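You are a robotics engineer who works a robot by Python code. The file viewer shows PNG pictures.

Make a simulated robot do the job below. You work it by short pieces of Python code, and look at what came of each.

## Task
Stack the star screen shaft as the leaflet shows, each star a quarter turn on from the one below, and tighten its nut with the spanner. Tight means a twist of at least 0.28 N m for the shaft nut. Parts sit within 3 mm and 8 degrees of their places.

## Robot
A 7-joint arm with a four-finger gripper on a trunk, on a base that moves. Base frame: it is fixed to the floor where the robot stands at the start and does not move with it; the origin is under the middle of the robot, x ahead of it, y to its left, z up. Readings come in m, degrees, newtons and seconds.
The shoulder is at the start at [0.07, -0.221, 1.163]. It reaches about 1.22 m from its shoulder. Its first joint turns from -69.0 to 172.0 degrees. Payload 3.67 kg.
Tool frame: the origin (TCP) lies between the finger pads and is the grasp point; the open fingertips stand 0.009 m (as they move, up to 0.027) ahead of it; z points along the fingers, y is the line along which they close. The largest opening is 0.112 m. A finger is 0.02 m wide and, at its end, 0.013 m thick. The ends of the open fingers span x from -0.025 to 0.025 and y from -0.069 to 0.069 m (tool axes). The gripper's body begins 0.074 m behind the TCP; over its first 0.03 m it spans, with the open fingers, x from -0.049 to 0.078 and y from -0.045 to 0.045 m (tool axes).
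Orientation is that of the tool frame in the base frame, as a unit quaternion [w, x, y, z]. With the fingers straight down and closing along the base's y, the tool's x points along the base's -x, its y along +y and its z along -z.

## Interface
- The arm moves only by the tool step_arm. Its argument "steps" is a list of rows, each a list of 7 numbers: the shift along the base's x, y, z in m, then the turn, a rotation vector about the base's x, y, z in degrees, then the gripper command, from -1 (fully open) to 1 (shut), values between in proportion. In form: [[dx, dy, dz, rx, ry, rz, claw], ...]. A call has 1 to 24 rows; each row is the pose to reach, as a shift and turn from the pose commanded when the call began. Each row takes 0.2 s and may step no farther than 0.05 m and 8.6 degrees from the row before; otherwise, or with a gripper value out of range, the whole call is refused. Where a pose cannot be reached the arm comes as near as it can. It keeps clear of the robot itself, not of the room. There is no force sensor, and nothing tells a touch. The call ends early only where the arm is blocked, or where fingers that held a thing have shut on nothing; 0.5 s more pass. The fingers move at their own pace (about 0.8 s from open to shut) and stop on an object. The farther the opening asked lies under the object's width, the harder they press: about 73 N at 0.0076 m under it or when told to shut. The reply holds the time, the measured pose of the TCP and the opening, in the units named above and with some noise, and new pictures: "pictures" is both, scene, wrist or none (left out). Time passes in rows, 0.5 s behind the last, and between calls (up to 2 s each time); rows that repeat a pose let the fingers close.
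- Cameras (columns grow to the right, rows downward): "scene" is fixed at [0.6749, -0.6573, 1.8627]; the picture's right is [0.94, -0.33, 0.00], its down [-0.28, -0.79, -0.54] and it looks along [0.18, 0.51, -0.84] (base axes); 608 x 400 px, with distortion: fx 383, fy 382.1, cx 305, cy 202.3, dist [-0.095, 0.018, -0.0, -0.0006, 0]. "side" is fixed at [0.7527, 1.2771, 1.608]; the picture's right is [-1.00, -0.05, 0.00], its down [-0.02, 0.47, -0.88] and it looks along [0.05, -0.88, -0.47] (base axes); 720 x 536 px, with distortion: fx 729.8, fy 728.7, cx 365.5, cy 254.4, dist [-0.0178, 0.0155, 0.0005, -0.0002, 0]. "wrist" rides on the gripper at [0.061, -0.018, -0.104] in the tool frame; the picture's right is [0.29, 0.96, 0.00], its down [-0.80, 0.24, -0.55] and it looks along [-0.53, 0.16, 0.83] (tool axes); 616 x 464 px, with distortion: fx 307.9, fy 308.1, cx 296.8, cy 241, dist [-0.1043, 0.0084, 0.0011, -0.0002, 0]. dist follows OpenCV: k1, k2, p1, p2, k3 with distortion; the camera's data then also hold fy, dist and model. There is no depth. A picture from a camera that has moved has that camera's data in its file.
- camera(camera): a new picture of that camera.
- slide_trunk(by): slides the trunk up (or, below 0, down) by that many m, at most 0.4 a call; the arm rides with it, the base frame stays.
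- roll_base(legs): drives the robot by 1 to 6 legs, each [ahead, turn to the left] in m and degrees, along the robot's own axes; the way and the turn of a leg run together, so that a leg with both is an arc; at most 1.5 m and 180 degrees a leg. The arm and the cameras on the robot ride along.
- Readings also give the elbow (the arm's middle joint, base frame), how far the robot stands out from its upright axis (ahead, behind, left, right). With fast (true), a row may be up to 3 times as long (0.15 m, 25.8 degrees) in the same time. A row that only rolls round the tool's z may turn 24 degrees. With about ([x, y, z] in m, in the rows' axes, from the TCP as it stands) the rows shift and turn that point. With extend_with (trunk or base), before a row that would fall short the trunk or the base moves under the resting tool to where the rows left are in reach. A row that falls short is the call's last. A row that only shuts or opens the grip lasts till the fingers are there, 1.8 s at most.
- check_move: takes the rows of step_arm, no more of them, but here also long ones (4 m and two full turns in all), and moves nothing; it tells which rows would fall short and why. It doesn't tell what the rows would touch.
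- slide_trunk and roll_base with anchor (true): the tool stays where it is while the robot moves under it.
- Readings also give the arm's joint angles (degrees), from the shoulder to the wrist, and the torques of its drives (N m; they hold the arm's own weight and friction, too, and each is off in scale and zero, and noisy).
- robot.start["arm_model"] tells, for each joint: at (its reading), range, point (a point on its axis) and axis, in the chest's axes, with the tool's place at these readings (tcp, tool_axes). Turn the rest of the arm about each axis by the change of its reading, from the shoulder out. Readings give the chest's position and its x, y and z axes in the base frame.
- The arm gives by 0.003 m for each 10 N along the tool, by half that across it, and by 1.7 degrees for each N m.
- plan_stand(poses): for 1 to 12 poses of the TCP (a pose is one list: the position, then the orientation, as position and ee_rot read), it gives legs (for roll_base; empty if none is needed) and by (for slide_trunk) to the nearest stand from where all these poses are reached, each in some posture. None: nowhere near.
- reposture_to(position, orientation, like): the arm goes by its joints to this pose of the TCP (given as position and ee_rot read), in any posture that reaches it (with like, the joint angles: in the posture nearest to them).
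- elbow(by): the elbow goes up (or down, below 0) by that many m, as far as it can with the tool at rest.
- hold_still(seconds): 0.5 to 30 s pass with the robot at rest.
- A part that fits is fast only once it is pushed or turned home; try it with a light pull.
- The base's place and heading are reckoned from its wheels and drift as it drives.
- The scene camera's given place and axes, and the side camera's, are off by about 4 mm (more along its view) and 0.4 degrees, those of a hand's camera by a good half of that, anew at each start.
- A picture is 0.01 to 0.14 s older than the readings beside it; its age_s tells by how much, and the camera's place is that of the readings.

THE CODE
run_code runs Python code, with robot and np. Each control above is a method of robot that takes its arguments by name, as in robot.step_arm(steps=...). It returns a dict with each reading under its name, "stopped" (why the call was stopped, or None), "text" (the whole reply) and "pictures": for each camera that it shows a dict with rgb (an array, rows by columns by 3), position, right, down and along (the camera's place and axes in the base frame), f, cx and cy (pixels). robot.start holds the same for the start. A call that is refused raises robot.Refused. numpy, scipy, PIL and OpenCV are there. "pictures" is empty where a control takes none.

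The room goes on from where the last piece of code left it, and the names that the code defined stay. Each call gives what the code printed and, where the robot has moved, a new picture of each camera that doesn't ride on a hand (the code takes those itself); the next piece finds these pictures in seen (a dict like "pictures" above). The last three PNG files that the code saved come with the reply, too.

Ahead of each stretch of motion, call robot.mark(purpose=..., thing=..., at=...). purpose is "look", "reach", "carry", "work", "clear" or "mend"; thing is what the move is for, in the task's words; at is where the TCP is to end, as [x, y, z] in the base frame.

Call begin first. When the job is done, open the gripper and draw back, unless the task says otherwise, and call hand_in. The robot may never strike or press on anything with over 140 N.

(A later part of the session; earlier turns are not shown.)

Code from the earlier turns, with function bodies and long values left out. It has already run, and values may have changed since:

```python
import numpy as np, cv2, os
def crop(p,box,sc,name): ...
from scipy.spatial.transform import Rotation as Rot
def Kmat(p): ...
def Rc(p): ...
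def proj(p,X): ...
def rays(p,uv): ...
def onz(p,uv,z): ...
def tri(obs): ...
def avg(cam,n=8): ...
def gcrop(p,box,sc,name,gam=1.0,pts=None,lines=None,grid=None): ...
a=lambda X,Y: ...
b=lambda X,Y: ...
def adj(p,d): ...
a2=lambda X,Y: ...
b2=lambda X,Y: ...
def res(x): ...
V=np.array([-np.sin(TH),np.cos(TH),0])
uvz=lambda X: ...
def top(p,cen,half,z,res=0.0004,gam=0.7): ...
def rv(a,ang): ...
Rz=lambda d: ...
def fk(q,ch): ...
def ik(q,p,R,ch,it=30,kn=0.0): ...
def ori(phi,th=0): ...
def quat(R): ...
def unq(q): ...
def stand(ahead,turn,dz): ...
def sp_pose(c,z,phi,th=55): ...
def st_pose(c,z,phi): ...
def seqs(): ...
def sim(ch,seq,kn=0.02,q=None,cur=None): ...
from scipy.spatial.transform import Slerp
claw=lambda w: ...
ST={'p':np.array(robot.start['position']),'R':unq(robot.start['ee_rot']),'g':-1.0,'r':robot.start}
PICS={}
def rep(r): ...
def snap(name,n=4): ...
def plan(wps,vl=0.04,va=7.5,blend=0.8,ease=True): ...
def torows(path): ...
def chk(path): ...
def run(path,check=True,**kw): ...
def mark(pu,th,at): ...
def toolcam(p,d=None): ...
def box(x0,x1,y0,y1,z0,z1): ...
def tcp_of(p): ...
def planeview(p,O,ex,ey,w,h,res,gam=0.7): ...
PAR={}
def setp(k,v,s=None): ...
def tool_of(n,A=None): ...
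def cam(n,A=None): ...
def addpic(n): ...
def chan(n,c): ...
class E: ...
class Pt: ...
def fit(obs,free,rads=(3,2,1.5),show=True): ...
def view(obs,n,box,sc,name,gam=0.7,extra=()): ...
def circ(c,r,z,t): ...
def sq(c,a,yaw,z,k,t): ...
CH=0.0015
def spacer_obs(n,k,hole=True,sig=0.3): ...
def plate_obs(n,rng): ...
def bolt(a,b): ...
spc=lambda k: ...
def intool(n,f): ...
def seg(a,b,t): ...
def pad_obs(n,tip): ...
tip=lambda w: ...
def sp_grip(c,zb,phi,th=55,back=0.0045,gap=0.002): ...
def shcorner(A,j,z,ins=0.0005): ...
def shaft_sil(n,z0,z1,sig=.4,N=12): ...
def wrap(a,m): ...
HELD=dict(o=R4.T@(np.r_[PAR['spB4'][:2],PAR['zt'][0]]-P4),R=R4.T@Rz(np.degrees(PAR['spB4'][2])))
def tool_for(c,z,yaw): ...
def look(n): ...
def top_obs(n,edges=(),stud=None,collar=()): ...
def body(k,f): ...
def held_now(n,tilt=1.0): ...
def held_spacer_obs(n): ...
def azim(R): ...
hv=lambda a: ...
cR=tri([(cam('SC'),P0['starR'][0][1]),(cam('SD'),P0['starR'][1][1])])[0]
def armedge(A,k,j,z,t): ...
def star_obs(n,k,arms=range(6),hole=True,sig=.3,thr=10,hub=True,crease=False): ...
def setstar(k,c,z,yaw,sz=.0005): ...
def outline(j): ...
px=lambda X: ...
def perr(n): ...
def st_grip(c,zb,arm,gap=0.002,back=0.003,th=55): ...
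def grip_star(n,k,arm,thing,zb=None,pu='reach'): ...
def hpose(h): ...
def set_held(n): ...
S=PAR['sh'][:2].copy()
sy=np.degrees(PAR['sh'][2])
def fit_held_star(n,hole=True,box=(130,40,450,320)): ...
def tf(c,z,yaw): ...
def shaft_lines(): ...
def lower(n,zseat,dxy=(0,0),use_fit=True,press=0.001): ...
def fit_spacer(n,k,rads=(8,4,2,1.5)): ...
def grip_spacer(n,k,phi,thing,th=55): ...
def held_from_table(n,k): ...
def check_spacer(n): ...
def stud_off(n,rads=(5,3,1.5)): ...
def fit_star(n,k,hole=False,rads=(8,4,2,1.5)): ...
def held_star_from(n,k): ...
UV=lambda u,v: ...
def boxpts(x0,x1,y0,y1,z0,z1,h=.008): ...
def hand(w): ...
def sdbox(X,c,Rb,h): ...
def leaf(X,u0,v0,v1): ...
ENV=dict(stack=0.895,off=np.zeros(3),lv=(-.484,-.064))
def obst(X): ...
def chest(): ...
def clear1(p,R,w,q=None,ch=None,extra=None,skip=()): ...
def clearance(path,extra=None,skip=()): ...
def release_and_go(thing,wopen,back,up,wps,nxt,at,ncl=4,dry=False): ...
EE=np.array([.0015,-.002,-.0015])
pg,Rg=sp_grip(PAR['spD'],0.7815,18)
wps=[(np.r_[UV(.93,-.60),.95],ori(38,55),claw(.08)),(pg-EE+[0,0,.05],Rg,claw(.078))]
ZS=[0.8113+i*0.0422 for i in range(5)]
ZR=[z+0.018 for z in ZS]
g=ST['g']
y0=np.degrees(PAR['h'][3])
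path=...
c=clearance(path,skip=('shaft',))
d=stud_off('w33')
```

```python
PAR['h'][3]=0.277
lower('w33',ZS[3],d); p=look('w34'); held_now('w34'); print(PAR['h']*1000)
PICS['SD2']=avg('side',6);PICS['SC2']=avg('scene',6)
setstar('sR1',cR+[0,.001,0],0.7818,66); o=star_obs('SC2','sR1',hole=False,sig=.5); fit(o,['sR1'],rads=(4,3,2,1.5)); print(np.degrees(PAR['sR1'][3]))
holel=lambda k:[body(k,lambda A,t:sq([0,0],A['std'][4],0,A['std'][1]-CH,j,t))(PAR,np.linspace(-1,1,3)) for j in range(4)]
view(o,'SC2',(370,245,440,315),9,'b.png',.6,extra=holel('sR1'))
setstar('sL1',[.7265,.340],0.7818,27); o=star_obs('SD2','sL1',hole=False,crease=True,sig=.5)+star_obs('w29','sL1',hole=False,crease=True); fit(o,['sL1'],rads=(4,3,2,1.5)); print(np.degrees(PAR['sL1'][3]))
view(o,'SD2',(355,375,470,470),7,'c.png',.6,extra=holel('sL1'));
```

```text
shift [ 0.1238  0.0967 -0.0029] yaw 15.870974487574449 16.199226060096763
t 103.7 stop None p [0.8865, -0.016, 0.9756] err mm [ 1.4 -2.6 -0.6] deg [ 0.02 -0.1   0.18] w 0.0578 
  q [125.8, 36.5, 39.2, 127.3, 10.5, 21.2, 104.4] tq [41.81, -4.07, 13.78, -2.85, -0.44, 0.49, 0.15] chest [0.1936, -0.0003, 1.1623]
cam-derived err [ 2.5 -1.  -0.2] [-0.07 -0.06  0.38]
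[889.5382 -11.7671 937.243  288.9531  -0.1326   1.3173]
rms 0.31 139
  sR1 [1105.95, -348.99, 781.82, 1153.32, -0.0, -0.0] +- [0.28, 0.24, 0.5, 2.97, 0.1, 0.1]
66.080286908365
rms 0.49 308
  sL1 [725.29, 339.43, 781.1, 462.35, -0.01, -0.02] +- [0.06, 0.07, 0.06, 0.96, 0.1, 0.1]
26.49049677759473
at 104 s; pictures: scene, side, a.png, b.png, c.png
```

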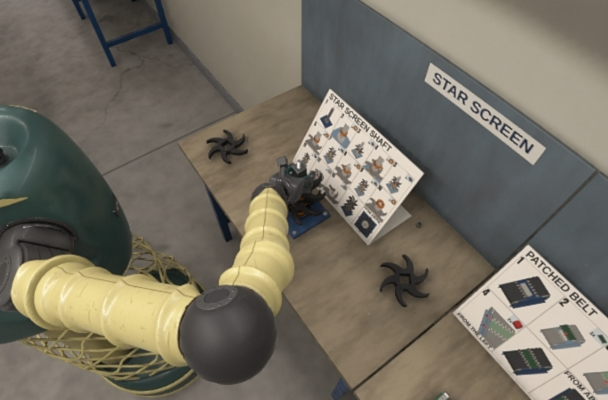

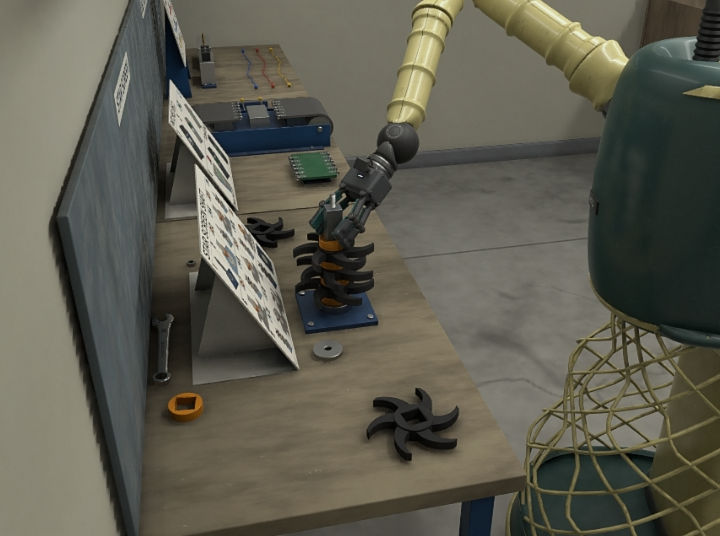

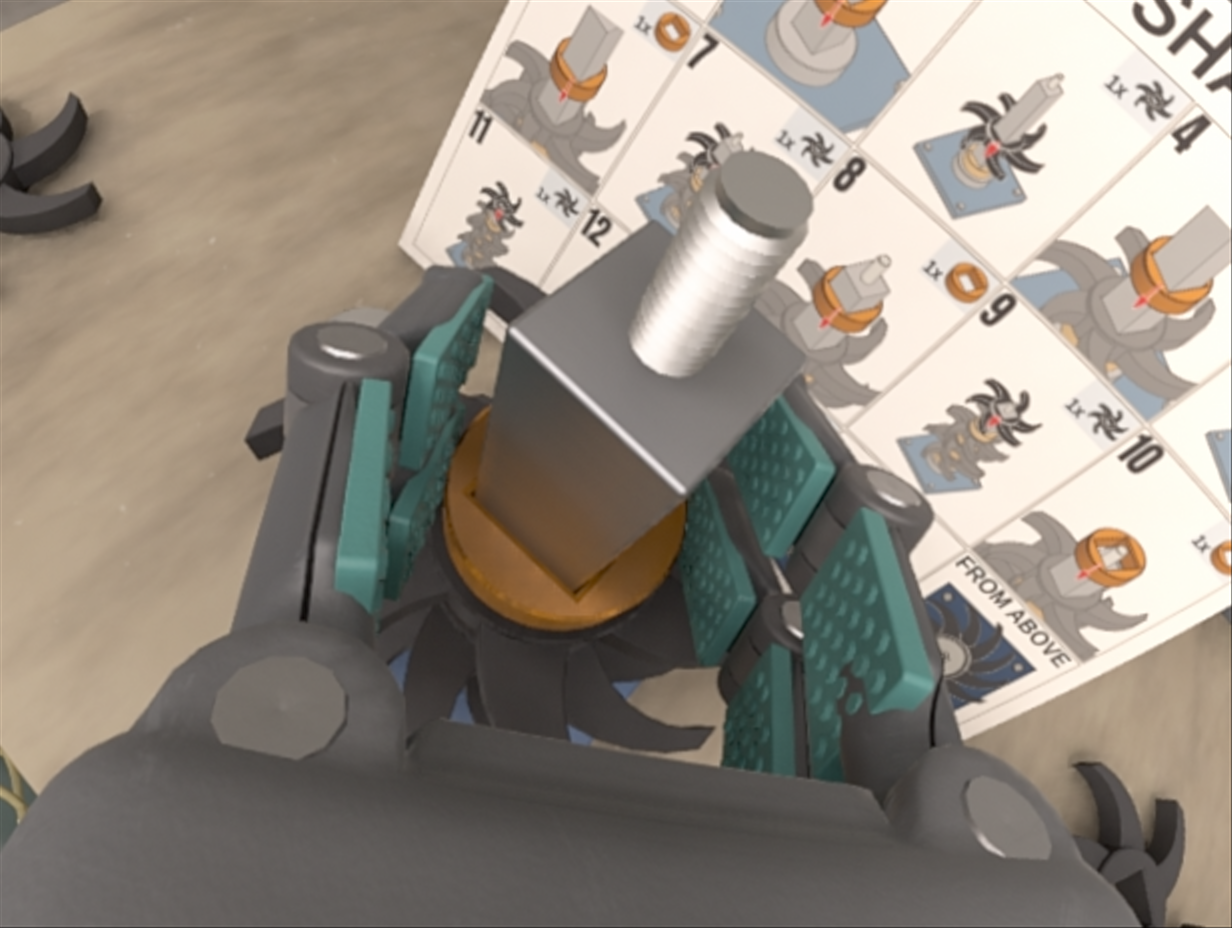

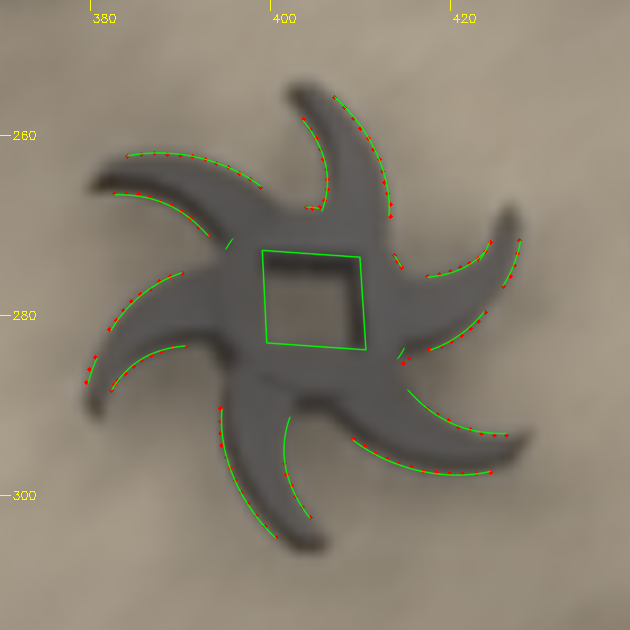

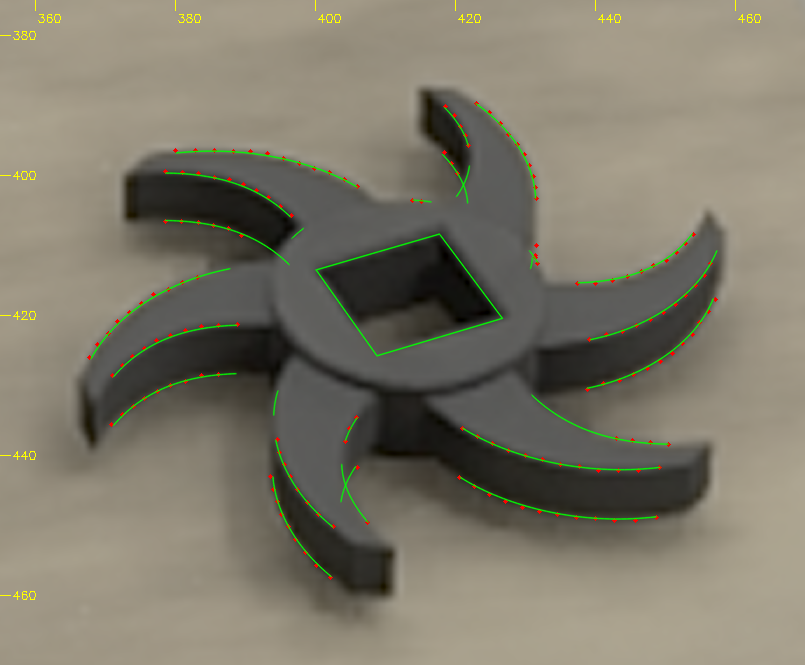

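```python
pg,Rg=st_grip(PAR['sR1'],0.7815,np.degrees(PAR['sR1'][3])-180); print(clear1(pg,Rg,.112))
wps=[(np.r_[UV(.83,-.41),.985],ori(53,55),claw(.09)),(pg-EE+[0,0,.045],Rg,-1)]
release_and_go('fourth spacer',.078,.075,.025,wps,'fourth star',pg)
p=look('w35'); fit_star('w35','sR1',True)
```

```text
{'leaf': (0.1421, 'finger'), 'nb': (0.0515, 'link'), 'wall': (0.2012, 'finger'), 'shaft': (0.3452, 'finger'), 'stack': (0.2868, 'finger')}
17 every row is in reach
{'leaf': (0.107, 'finger', 7), 'nb': (0.0705, 'finger', 13), 'wall': (0.202, 'finger', 13), 'shaft': (0.0229, 'finger', 0), 'stack': (0.0247, 'finger', 0)} [104.  49.  42.  70.   4. -46.  79.]
t 105.3 stop None p [0.8471, -0.056, 0.9962] err mm [-0.8 -0.5  1.3] deg [ 0.06 -0.19  0.15] w 0.0779 
  q [131.6, 42.0, 34.9, 133.2, 11.0, 20.4, 102.1] tq [36.96, -5.09, 12.83, -3.3, -0.37, 0.27, 0.17] chest [0.1946, 0.0012, 1.1629]
t 108.4 stop None p [1.1104, -0.3889, 0.8579] err mm [-0.4 -3.9 -0.8] deg [0.27 0.15 0.21] w 0.1112 
  q [103.4, 49.0, 42.1, 70.0, 3.7, -46.5, 78.5] tq [51.89, -3.26, 14.51, -5.61, 0.98, -0.28, 0.27] chest [0.1931, -0.0002, 1.1623]
cam-derived err [ 0.8 -2.7 -0.4] [0.21 0.09 0.23]
rms 0.62 177
  sR1 [1106.13, -348.17, 781.12, 1158.39, -0.01, 0.0] +- [0.03, 0.07, 0.14, 0.68, 0.1, 0.1]
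yaw 66.37084237871227
at 108 s; pictures: scene, side, a.png, b.png
```

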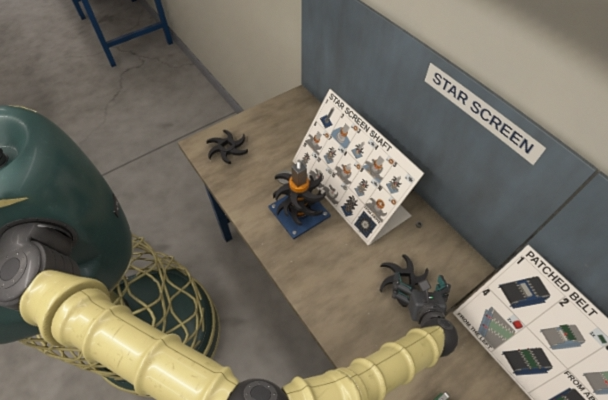

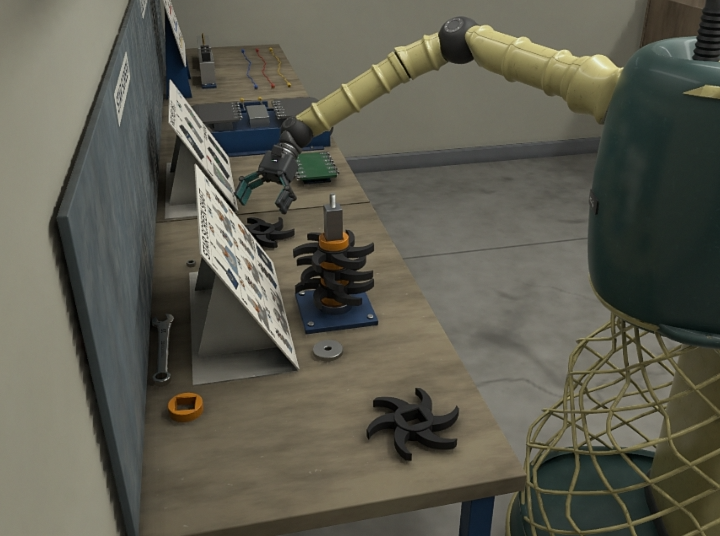

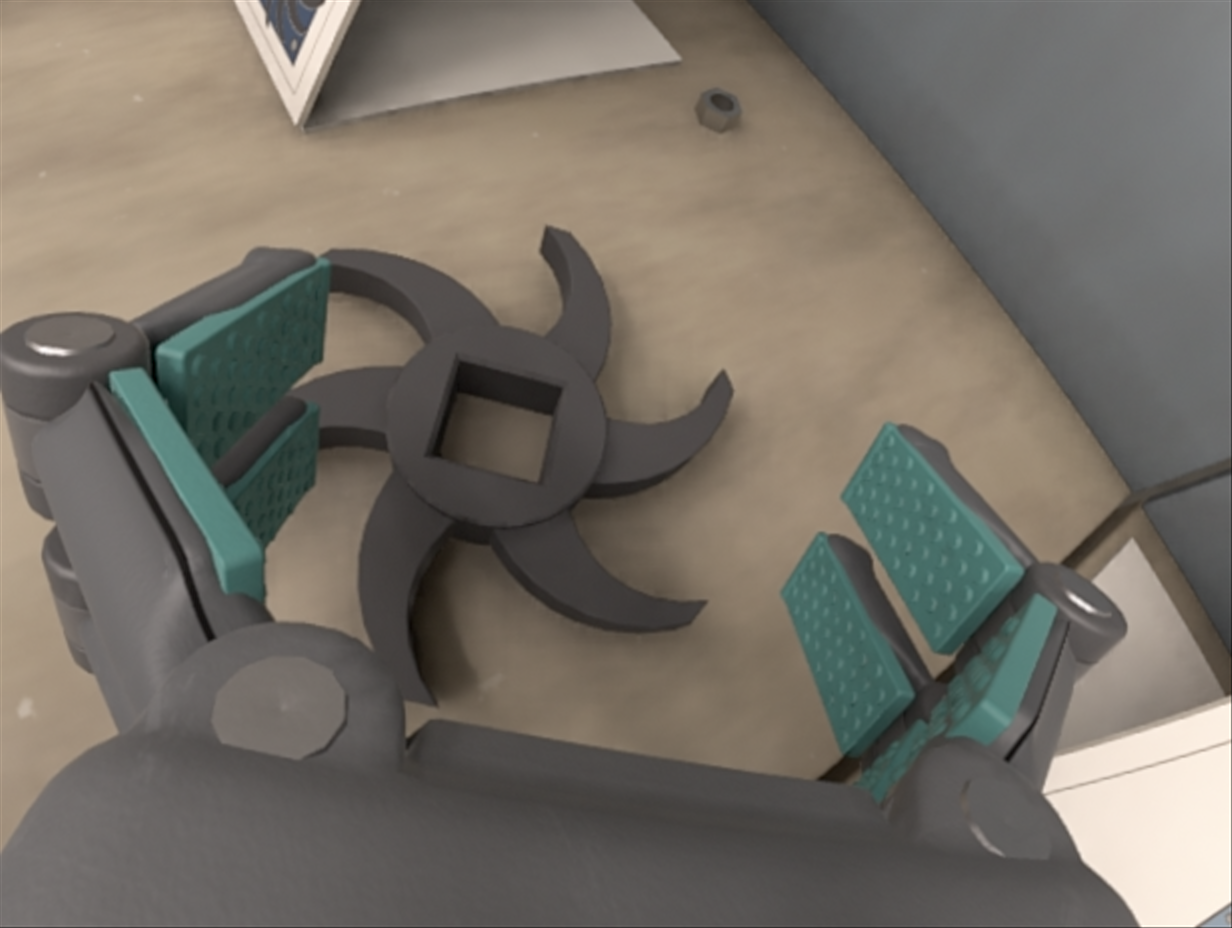

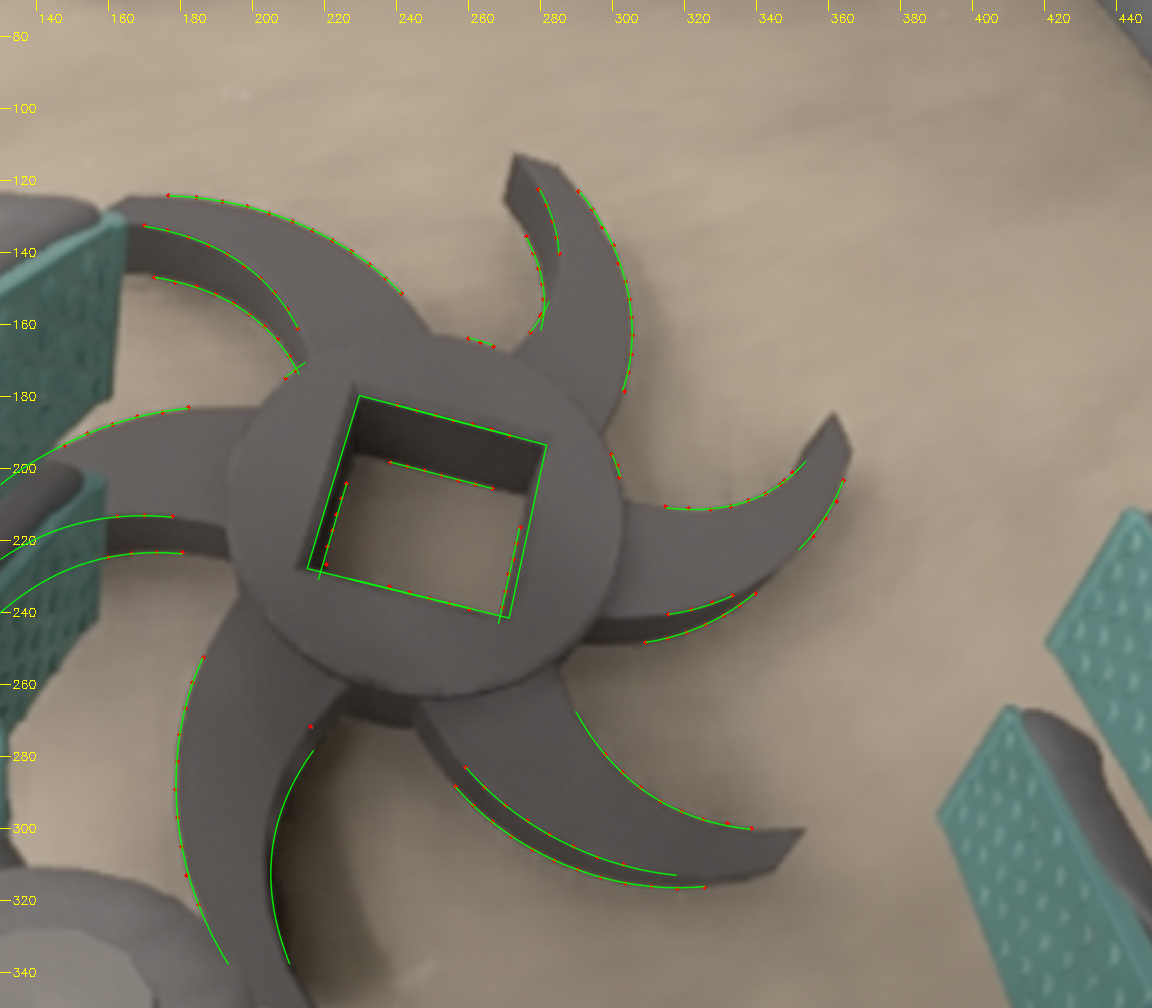

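```python
grip_star('w35','sR1',-114,'fourth star',0.7815); p=look('w36'); held_star_from('w36','sR1')
assert abs(ST['r']['gripper_width']-.101)<.0015 and np.linalg.norm(HELD['o']-[-0.0065,-0.0223,0.0463])<.004 and np.abs(PAR['h'][4:]).max()<.02
g=ST['g']; y0=np.degrees(PAR['h'][3])
starx=lambda:{'star':(circ([0,0],.081,.004,np.linspace(0,6.28,24))@HELD['R'].T+HELD['o'],0)}
mark('carry','fourth star',tool_for(S,ZR[3],sy+90)[0])
path=plan([(*tf(PAR['h'],0.82,y0),g,.02),(*tf(UV(.85,-.42),1.055,sy+82),g),(*tf(S,1.066,sy+90),g,.03),(*tf(S,1.025,sy+90),g,.015)]); print(len(path)); c=clearance(path,starx()); assert min(v[0] for v in c.values())>.01
run(path); p=look('w37'); oh=fit_held_star('w37',False); d=stud_off('w37')
```

```text
t 110.5 stop None p [1.1121, -0.3866, 0.8108] err mm [ 0.2 -3.2 -1.8] deg [ 0.02 -0.07  0.01] w 0.101 
  q [98.9, 47.8, 43.3, 67.7, 5.4, -45.7, 74.8] tq [50.45, -3.12, 13.04, -4.32, 0.66, -0.56, 0.2] chest [0.1931, -0.0003, 1.1623]
cam-derived err [ 0.6 -2.3 -0.5] [-0.06 -0.13  0.24]
rms 0.8 136
  h [1105.56, -346.85, 781.36, 1161.93, -2.68, 0.06] +- [0.03, 0.07, 0.11, 0.85, 1.08, 1.09]
[-0.0061 -0.0221  0.0445]
21
{'leaf': (0.0383, 'star', 4), 'nb': (0.0645, 'link', 0), 'wall': (0.1823, 'star', 0), 'shaft': (0.0176, 'finger', 20), 'stack': (0.0841, 'star', 8)} [123.  36.  46.  99.  -2. -51.  84.]
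t 115.1 stop None p [0.9183, -0.0392, 1.0562] err mm [ 0.8 -2.8 -1. ] deg [-0.13  0.05  0.03] w 0.101 
  q [122.7, 36.7, 45.5, 99.3, -2.1, -51.2, 84.0] tq [50.84, -4.52, 16.49, -7.19, 1.29, -0.2, 0.31] chest [0.1931, -0.0, 1.1625]
cam-derived err [ 0.8 -1.5 -0.8] [-0.23 -0.04 -0.05]
pred [ 888.   -12.4 1025.5 1852.6   -4.    -0.7]
rms 0.84 132
  h [887.9, -12.24, 1025.28, 1851.0, -3.6, -1.06] +- [0.03, 0.06, 0.1, 0.75, 1.08, 1.08]
stud offset mm [-0.2538  0.5964] 36
at 115 s; pictures: scene, side, a.png, b.png, c.png
```

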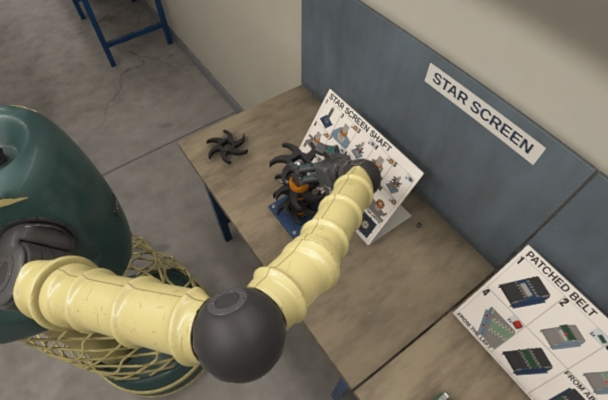

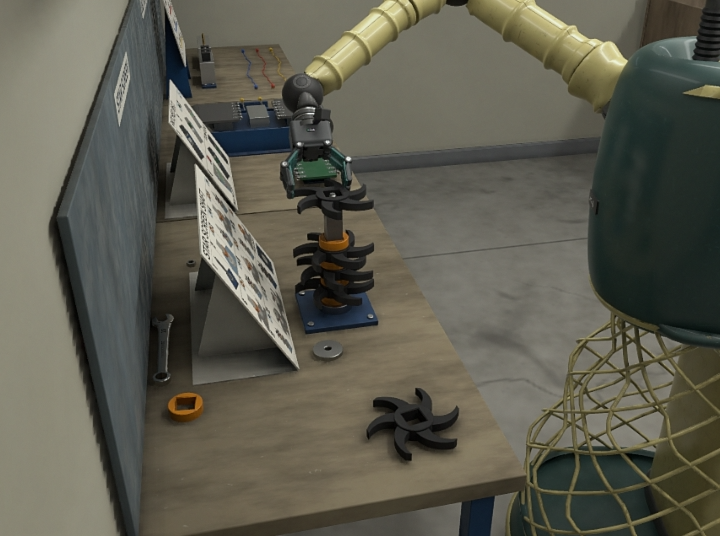

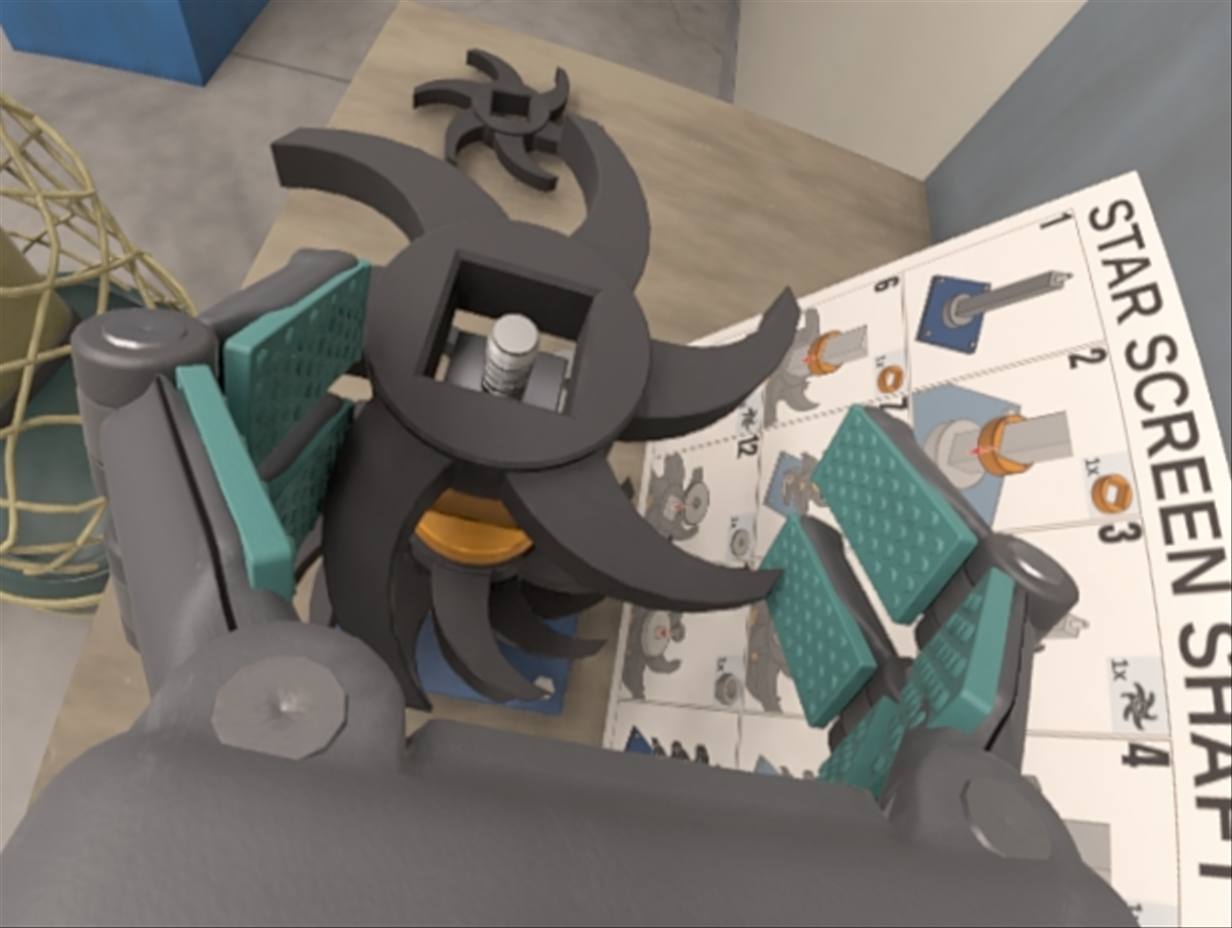

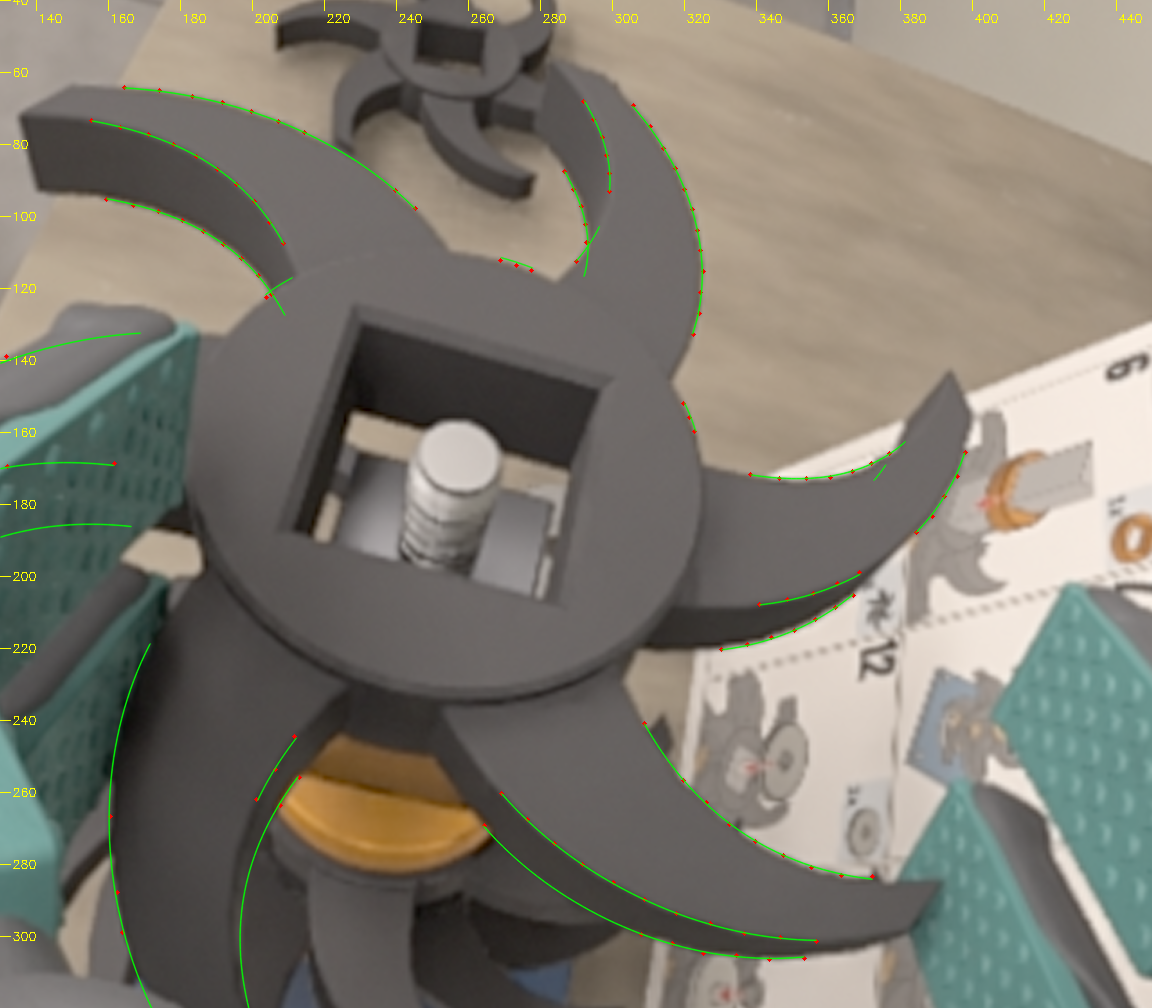

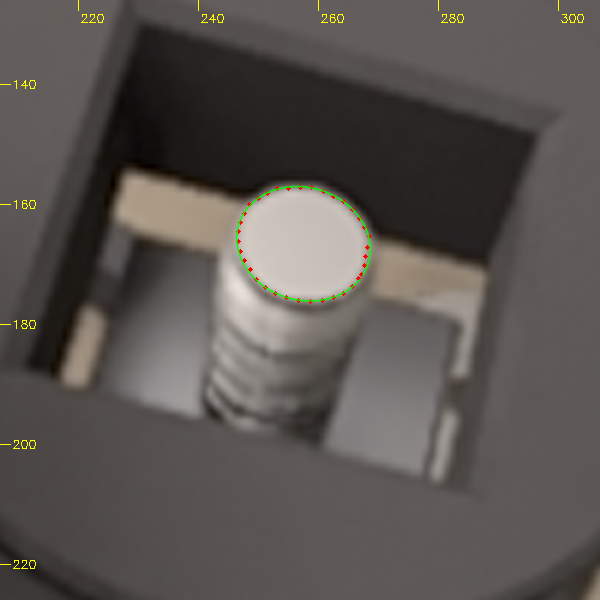

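```python
lower('w37',ZR[3],d); p=look('w38'); oh=fit_held_star('w38',False); ENV['stack']=0.98
def follow(q,a,b,ch,n=12):
    sl=Slerp([0,1],Rot.from_matrix([a[1],b[1]])); em=0;dm=0
    for s_ in np.arange(1,n+1)/n:
        q2,e=ik(q,a[0]+(b[0]-a[0])*s_,sl(s_).as_matrix(),ch); dm=max(dm,np.abs(q2-q).max()); q=q2; em=max(em,e)
    return q,em,dm
ch=chest(); q0=np.array(ST['r']['joint angles']); mid=(np.r_[UV(.88,-.1),1.12],ori(70,50)); qm=follow(q0,(ST['p'],ST['R']),mid,ch)[0]
for th in(55,45):
  for f in(-10,0,8,16):
    pg,Rg=sp_grip(PAR['spE'],0.7815,f,th); q,em,dm=follow(qm,mid,(pg,Rg),ch); c=clear1(pg,Rg,.078,q,ch); print(th,f,q.round(0),round(em,3),round(dm),c['leaf'],c['wall'],c['shaft'],c['stack'])
```

```text
shift [ 0.6753 -0.0411 -0.1248] yaw 106.05439860629765 106.19922606009676
t 117.1 stop None p [0.9199, -0.0386, 0.9858] err mm [ 1.8 -2.1 -0.9] deg [ 0.3   0.34 -0.26] w 0.101 
  q [116.4, 36.8, 45.8, 98.7, -3.0, -48.5, 79.9] tq [47.31, -3.31, 14.4, -6.12, 0.72, 0.22, 0.12] chest [0.1944, 0.0002, 1.1642]
cam-derived err [ 1.9 -2.5 -1.3] [ 0.16  0.23 -0.14]
pred [ 889.5  -13.   954.8 1852.     6.8    4.7]
rms 0.82 102
  h [889.55, -13.04, 954.9, 1852.26, 7.85, 3.8] +- [0.04, 0.08, 0.12, 0.97, 1.24, 1.21]
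55 -10 [ 99. -23.  42.  59.  63.  59. 115.] 0.0 11 (0.0179, 'finger') (0.0214, 'finger') (0.1233, 'forearm') (0.1079, 'forearm')
55 0 [103. -23.  36.  64.  61.  48. 117.] 0.0 9 (0.0149, 'finger') (0.028, 'finger') (0.1286, 'forearm') (0.1095, 'forearm')
55 8 [105. -22.  34.  68.  56.  40. 120.] 0.0 8 (0.0139, 'finger') (0.0342, 'finger') (0.1228, 'forearm') (0.1018, 'forearm')
55 16 [106. -20.  33.  70.  48.  34. 122.] 0.0 7 (0.0155, 'finger') (0.0411, 'finger') (0.108, 'forearm') (0.0875, 'forearm')
45 -10 [100. -23.  41.  55.  79.  53. 103.] 0.0 13 (0.0177, 'finger') (0.015, 'finger') (0.1263, 'forearm') (0.1181, 'forearm')
45 0 [104. -23.  36.  60.  80.  42. 102.] 0.0 14 (0.0149, 'finger') (0.0212, 'finger') (0.1317, 'forearm') (0.1205, 'forearm')
45 8 [106. -23.  32.  63.  79.  34. 100.] 0.0 15 (0.0141, 'finger') (0.0272, 'finger') (0.1312, 'forearm') (0.1176, 'forearm')
45 16 [108. -23.  29.  65.  77.  26.  99.] 0.0 14 (0.0168, 'finger') (0.034, 'finger') (0.1274, 'forearm') (0.1115, 'forearm')
at 117 s; pictures: scene, side, a.png, b.png
```

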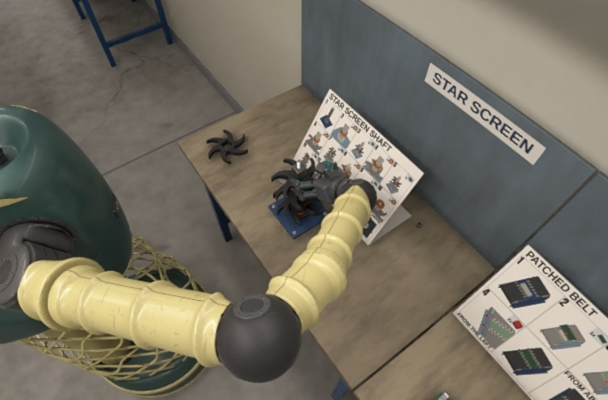

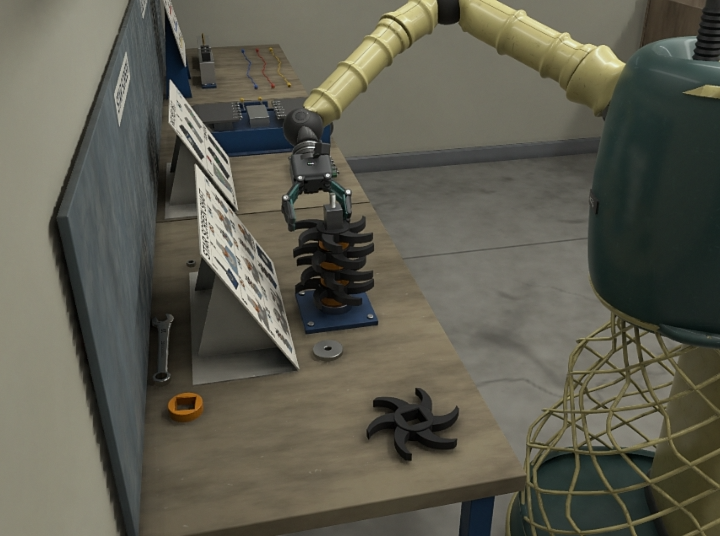

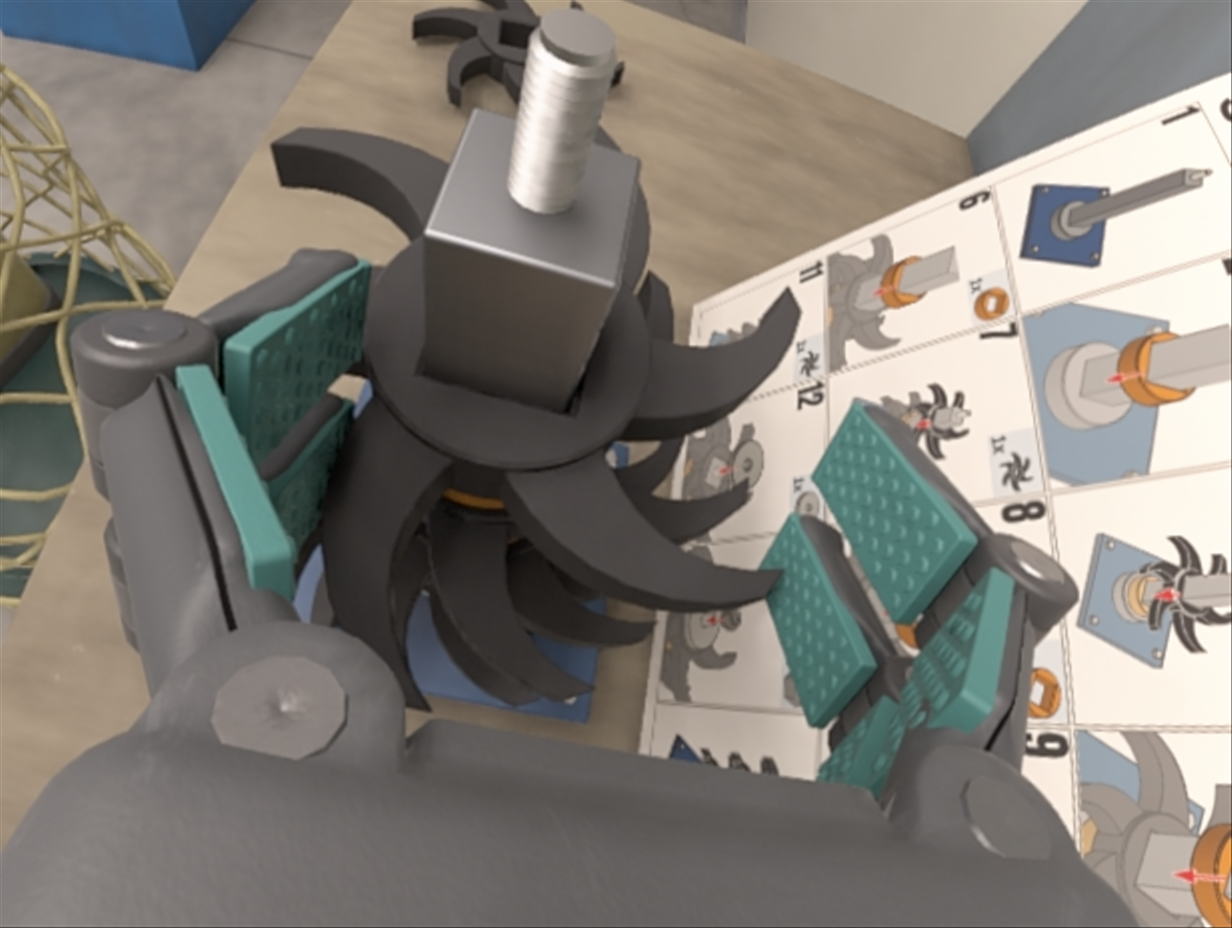

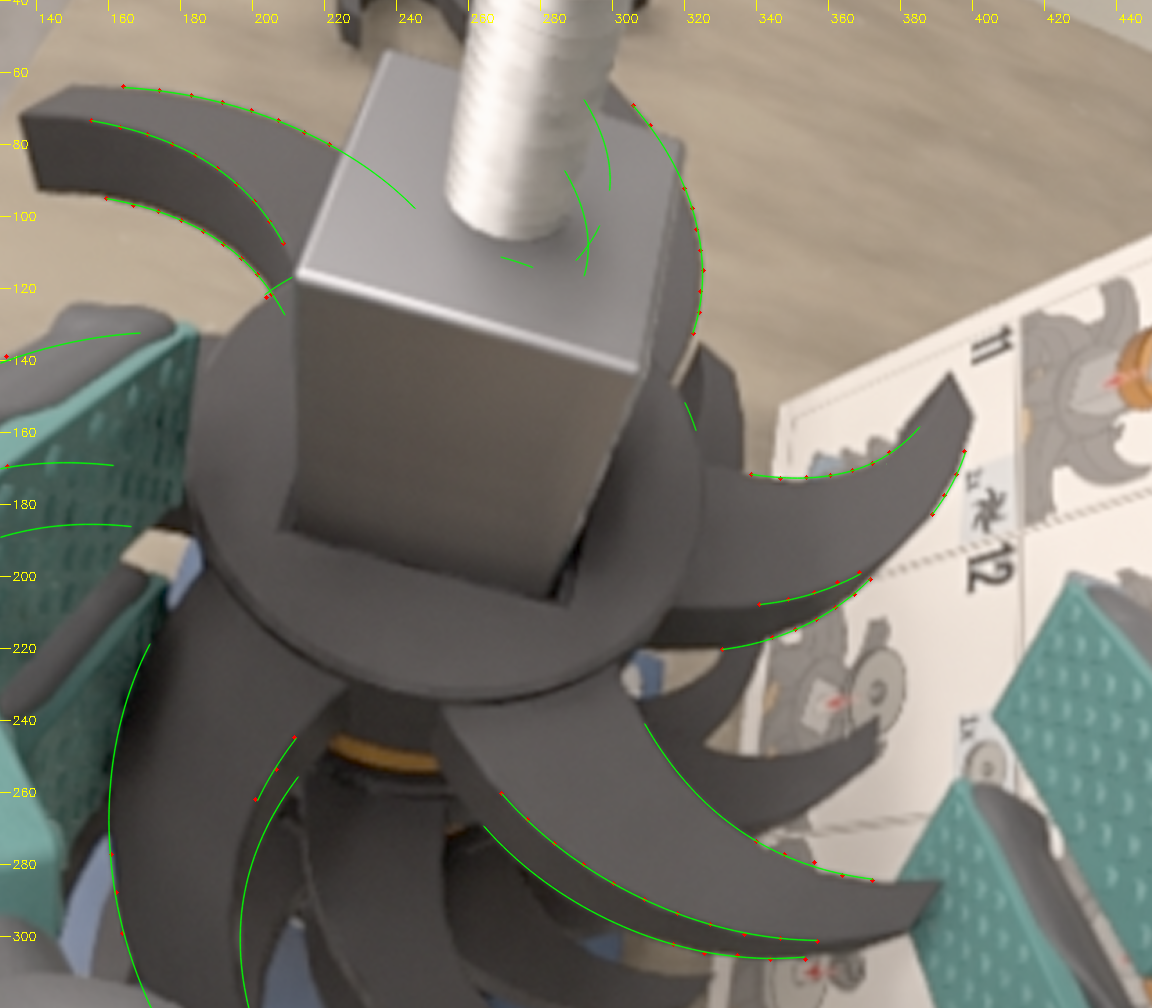

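```python
pg,Rg=sp_grip(PAR['spE'],0.7815,5)
wps=[(np.r_[UV(.885,-.27),1.115],ori(92,55),claw(.10)),(np.r_[UV(.98,.01),1.06],ori(28,55),claw(.08)),(pg-EE+[0,0,.05]+.004*V,Rg,claw(.078))]
release_and_go('fourth star',.112,.015,.055,wps,'fifth spacer',pg)
p=look('w39'); fit_spacer('w39','spE')
```

```text
22 every row is in reach
{'leaf': (0.02, 'link', 15), 'nb': (0.4091, 'wrist', 0), 'wall': (0.0327, 'finger', 18), 'shaft': (0.029, 'finger', 1), 'stack': (0.041, 'finger', 0)} [110. -23.  35.  69.  63.  42. 117.]
t 118.6 stop None p [0.9257, -0.048, 1.0461] err mm [ 3.3 -3.1 -1.2] deg [-0.2  -0.03 -0.15] w 0.1118 
  q [121.6, 37.7, 45.7, 99.1, -2.7, -50.1, 84.4] tq [48.57, -3.88, 17.73, -6.48, 0.63, -0.71, 0.34] chest [0.1944, 0.0005, 1.1637]
t 122.7 stop None p [1.1101, 0.3246, 0.8705] err mm [ 1.6 -2.   0.2] deg [-0.08  0.02 -0.13] w 0.0795 
  q [103.1, -15.2, 48.4, 68.9, 53.4, 51.4, 108.8] tq [56.23, 6.03, 11.9, -9.28, -0.93, 0.48, 0.09] chest [0.194, 0.0007, 1.1627]
cam-derived err [ 2.  -1.7 -1.1] [-0.23 -0.09 -0.07]
rms 1.08 67
  spE [1113.93, 321.34, 188.26] +- [0.04, 0.04, 5.32]
yaw 10.78672583936728
at 123 s; pictures: scene, side, a.png, b.png
```

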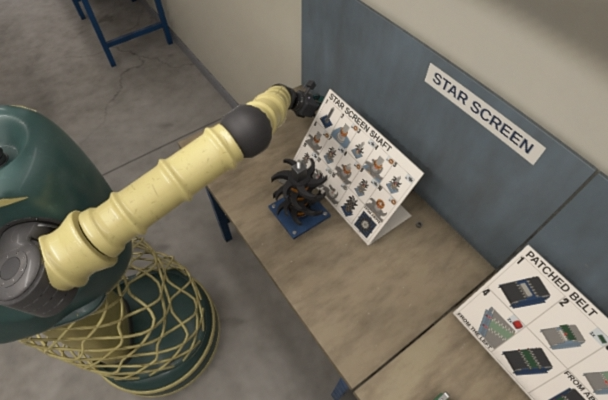

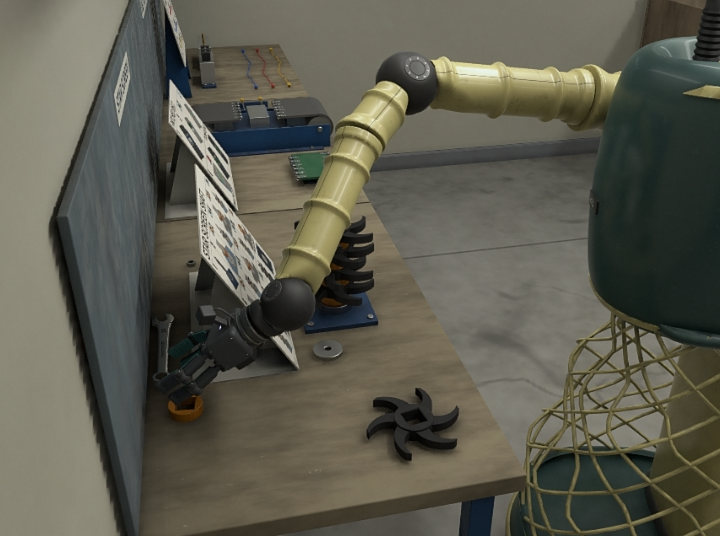

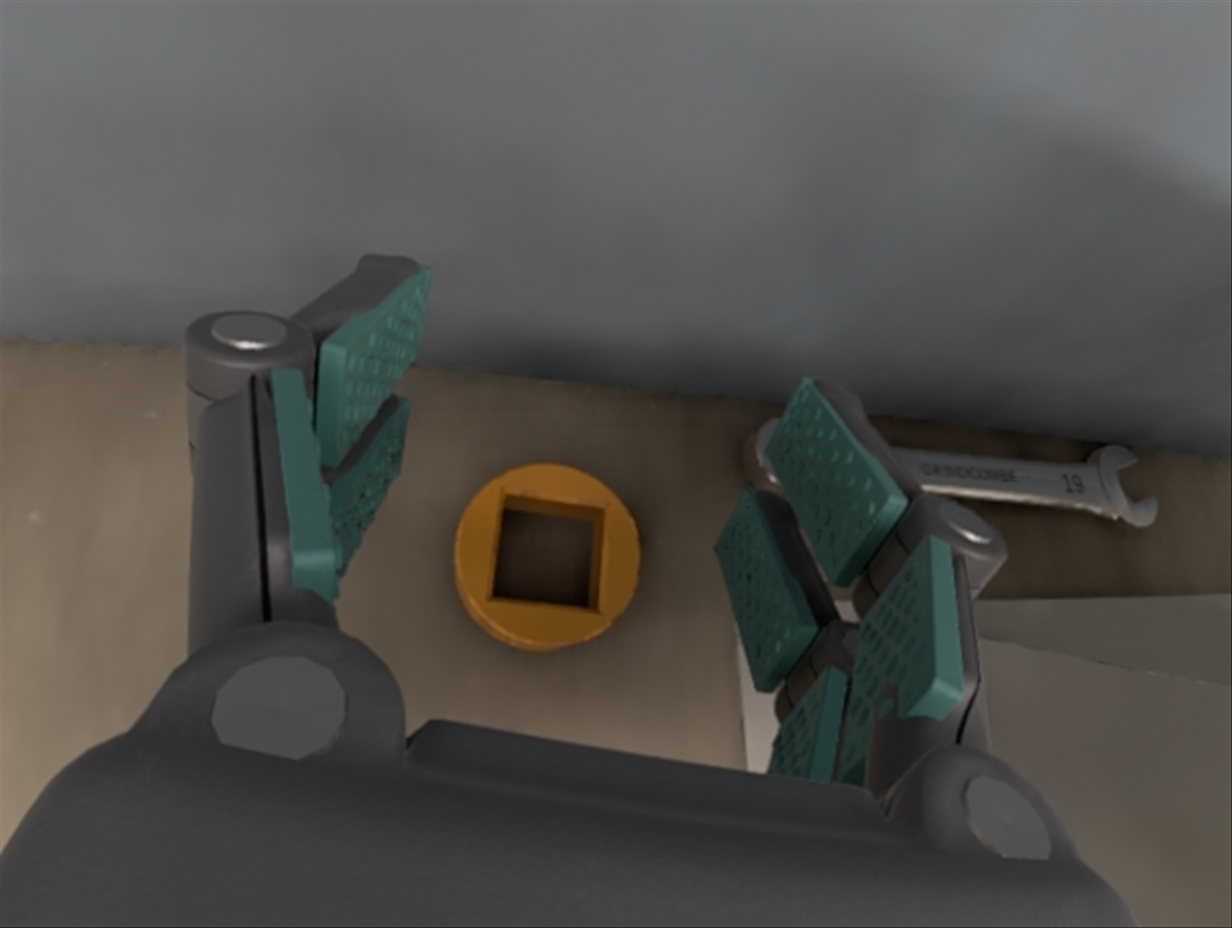

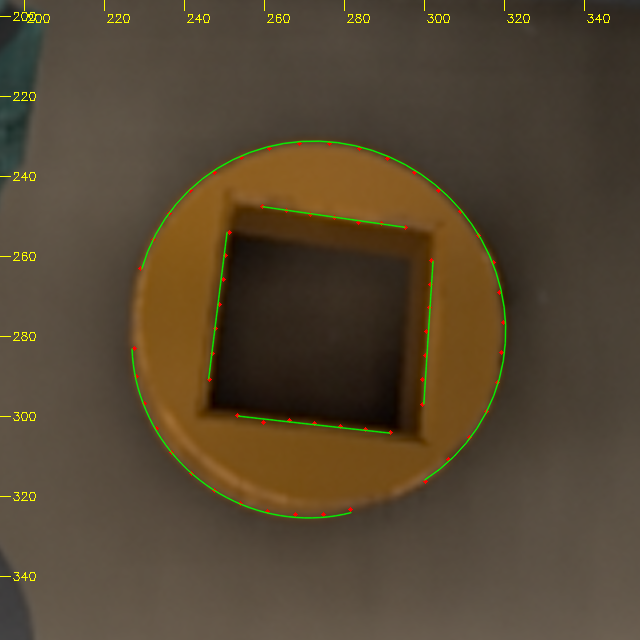

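```python
pg,Rg=sp_grip(PAR['spE'],0.7815,5); clearance([(pg,Rg,ST['g'])])
grip_spacer('w39','spE',5,'fifth spacer'); p=look('w40'); held_from_table('w40','spE')
g=ST['g']; y0=np.degrees(PAR['h'][3])
for yt in(sy,sy+90):
    path=plan([(*tf(PAR['h'][:2]+.006*V[:2],0.82,y0),g,.022),(*tf(UV(1.0,.0),1.0,y0+(yt-y0)*.25),g),(*tf(UV(.90,-.17),1.066,y0+(yt-y0)*.75),g),(*tf(S,1.066,yt),g,.03),(*tf(S,1.025,yt),g,.015)]); print(len(path),chk(path)); c=clearance(path)
```

```text
{'leaf': (0.0142, 'finger', 0), 'nb': (0.6651, 'forearm', 0), 'wall': (0.0312, 'finger', 0), 'shaft': (0.0826, 'forearm', 0), 'stack': (0.0752, 'forearm', 0)} [ 99. -16.  46.  66.  50.  50. 111.]
t 125.0 stop None p [1.1095, 0.3203, 0.819] err mm [-0.1 -2.5 -0.9] deg [ 0.06 -0.31 -0.15] w 0.0575 
  q [97.4, -14.4, 49.5, 66.7, 47.4, 52.3, 109.8] tq [55.95, 3.78, 12.02, -7.79, -1.11, 0.79, 0.2] chest [0.1941, 0.0007, 1.1632]
cam-derived err [ 1.8 -1.3 -0.3] [ 0.   -0.31 -0.22]
rms 1.0 72
  h [1114.33, 321.92, 781.85, 177.03, 0.0, 0.01] +- [0.06, 0.03, 0.12, 4.22, 0.1, 0.1]
21 every row is in reach
{'leaf': (0.0248, 'finger', 6), 'nb': (0.5624, 'finger', 20), 'wall': (0.0318, 'finger', 0), 'shaft': (0.0087, 'finger', 20), 'stack': (0.0486, 'finger', 20)} [130.  29.  51. 132.  42.  60. 112.]
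22 every row is in reach
{'leaf': (0.0288, 'link', 5), 'nb': (0.464, 'wrist', 21), 'wall': (0.0318, 'finger', 0), 'shaft': (0.009, 'finger', 21), 'stack': (0.0486, 'finger', 21)} [134.  28.  31. 106.  20. -45.  70.]
at 125 s; pictures: scene, side, a.png, b.png
```

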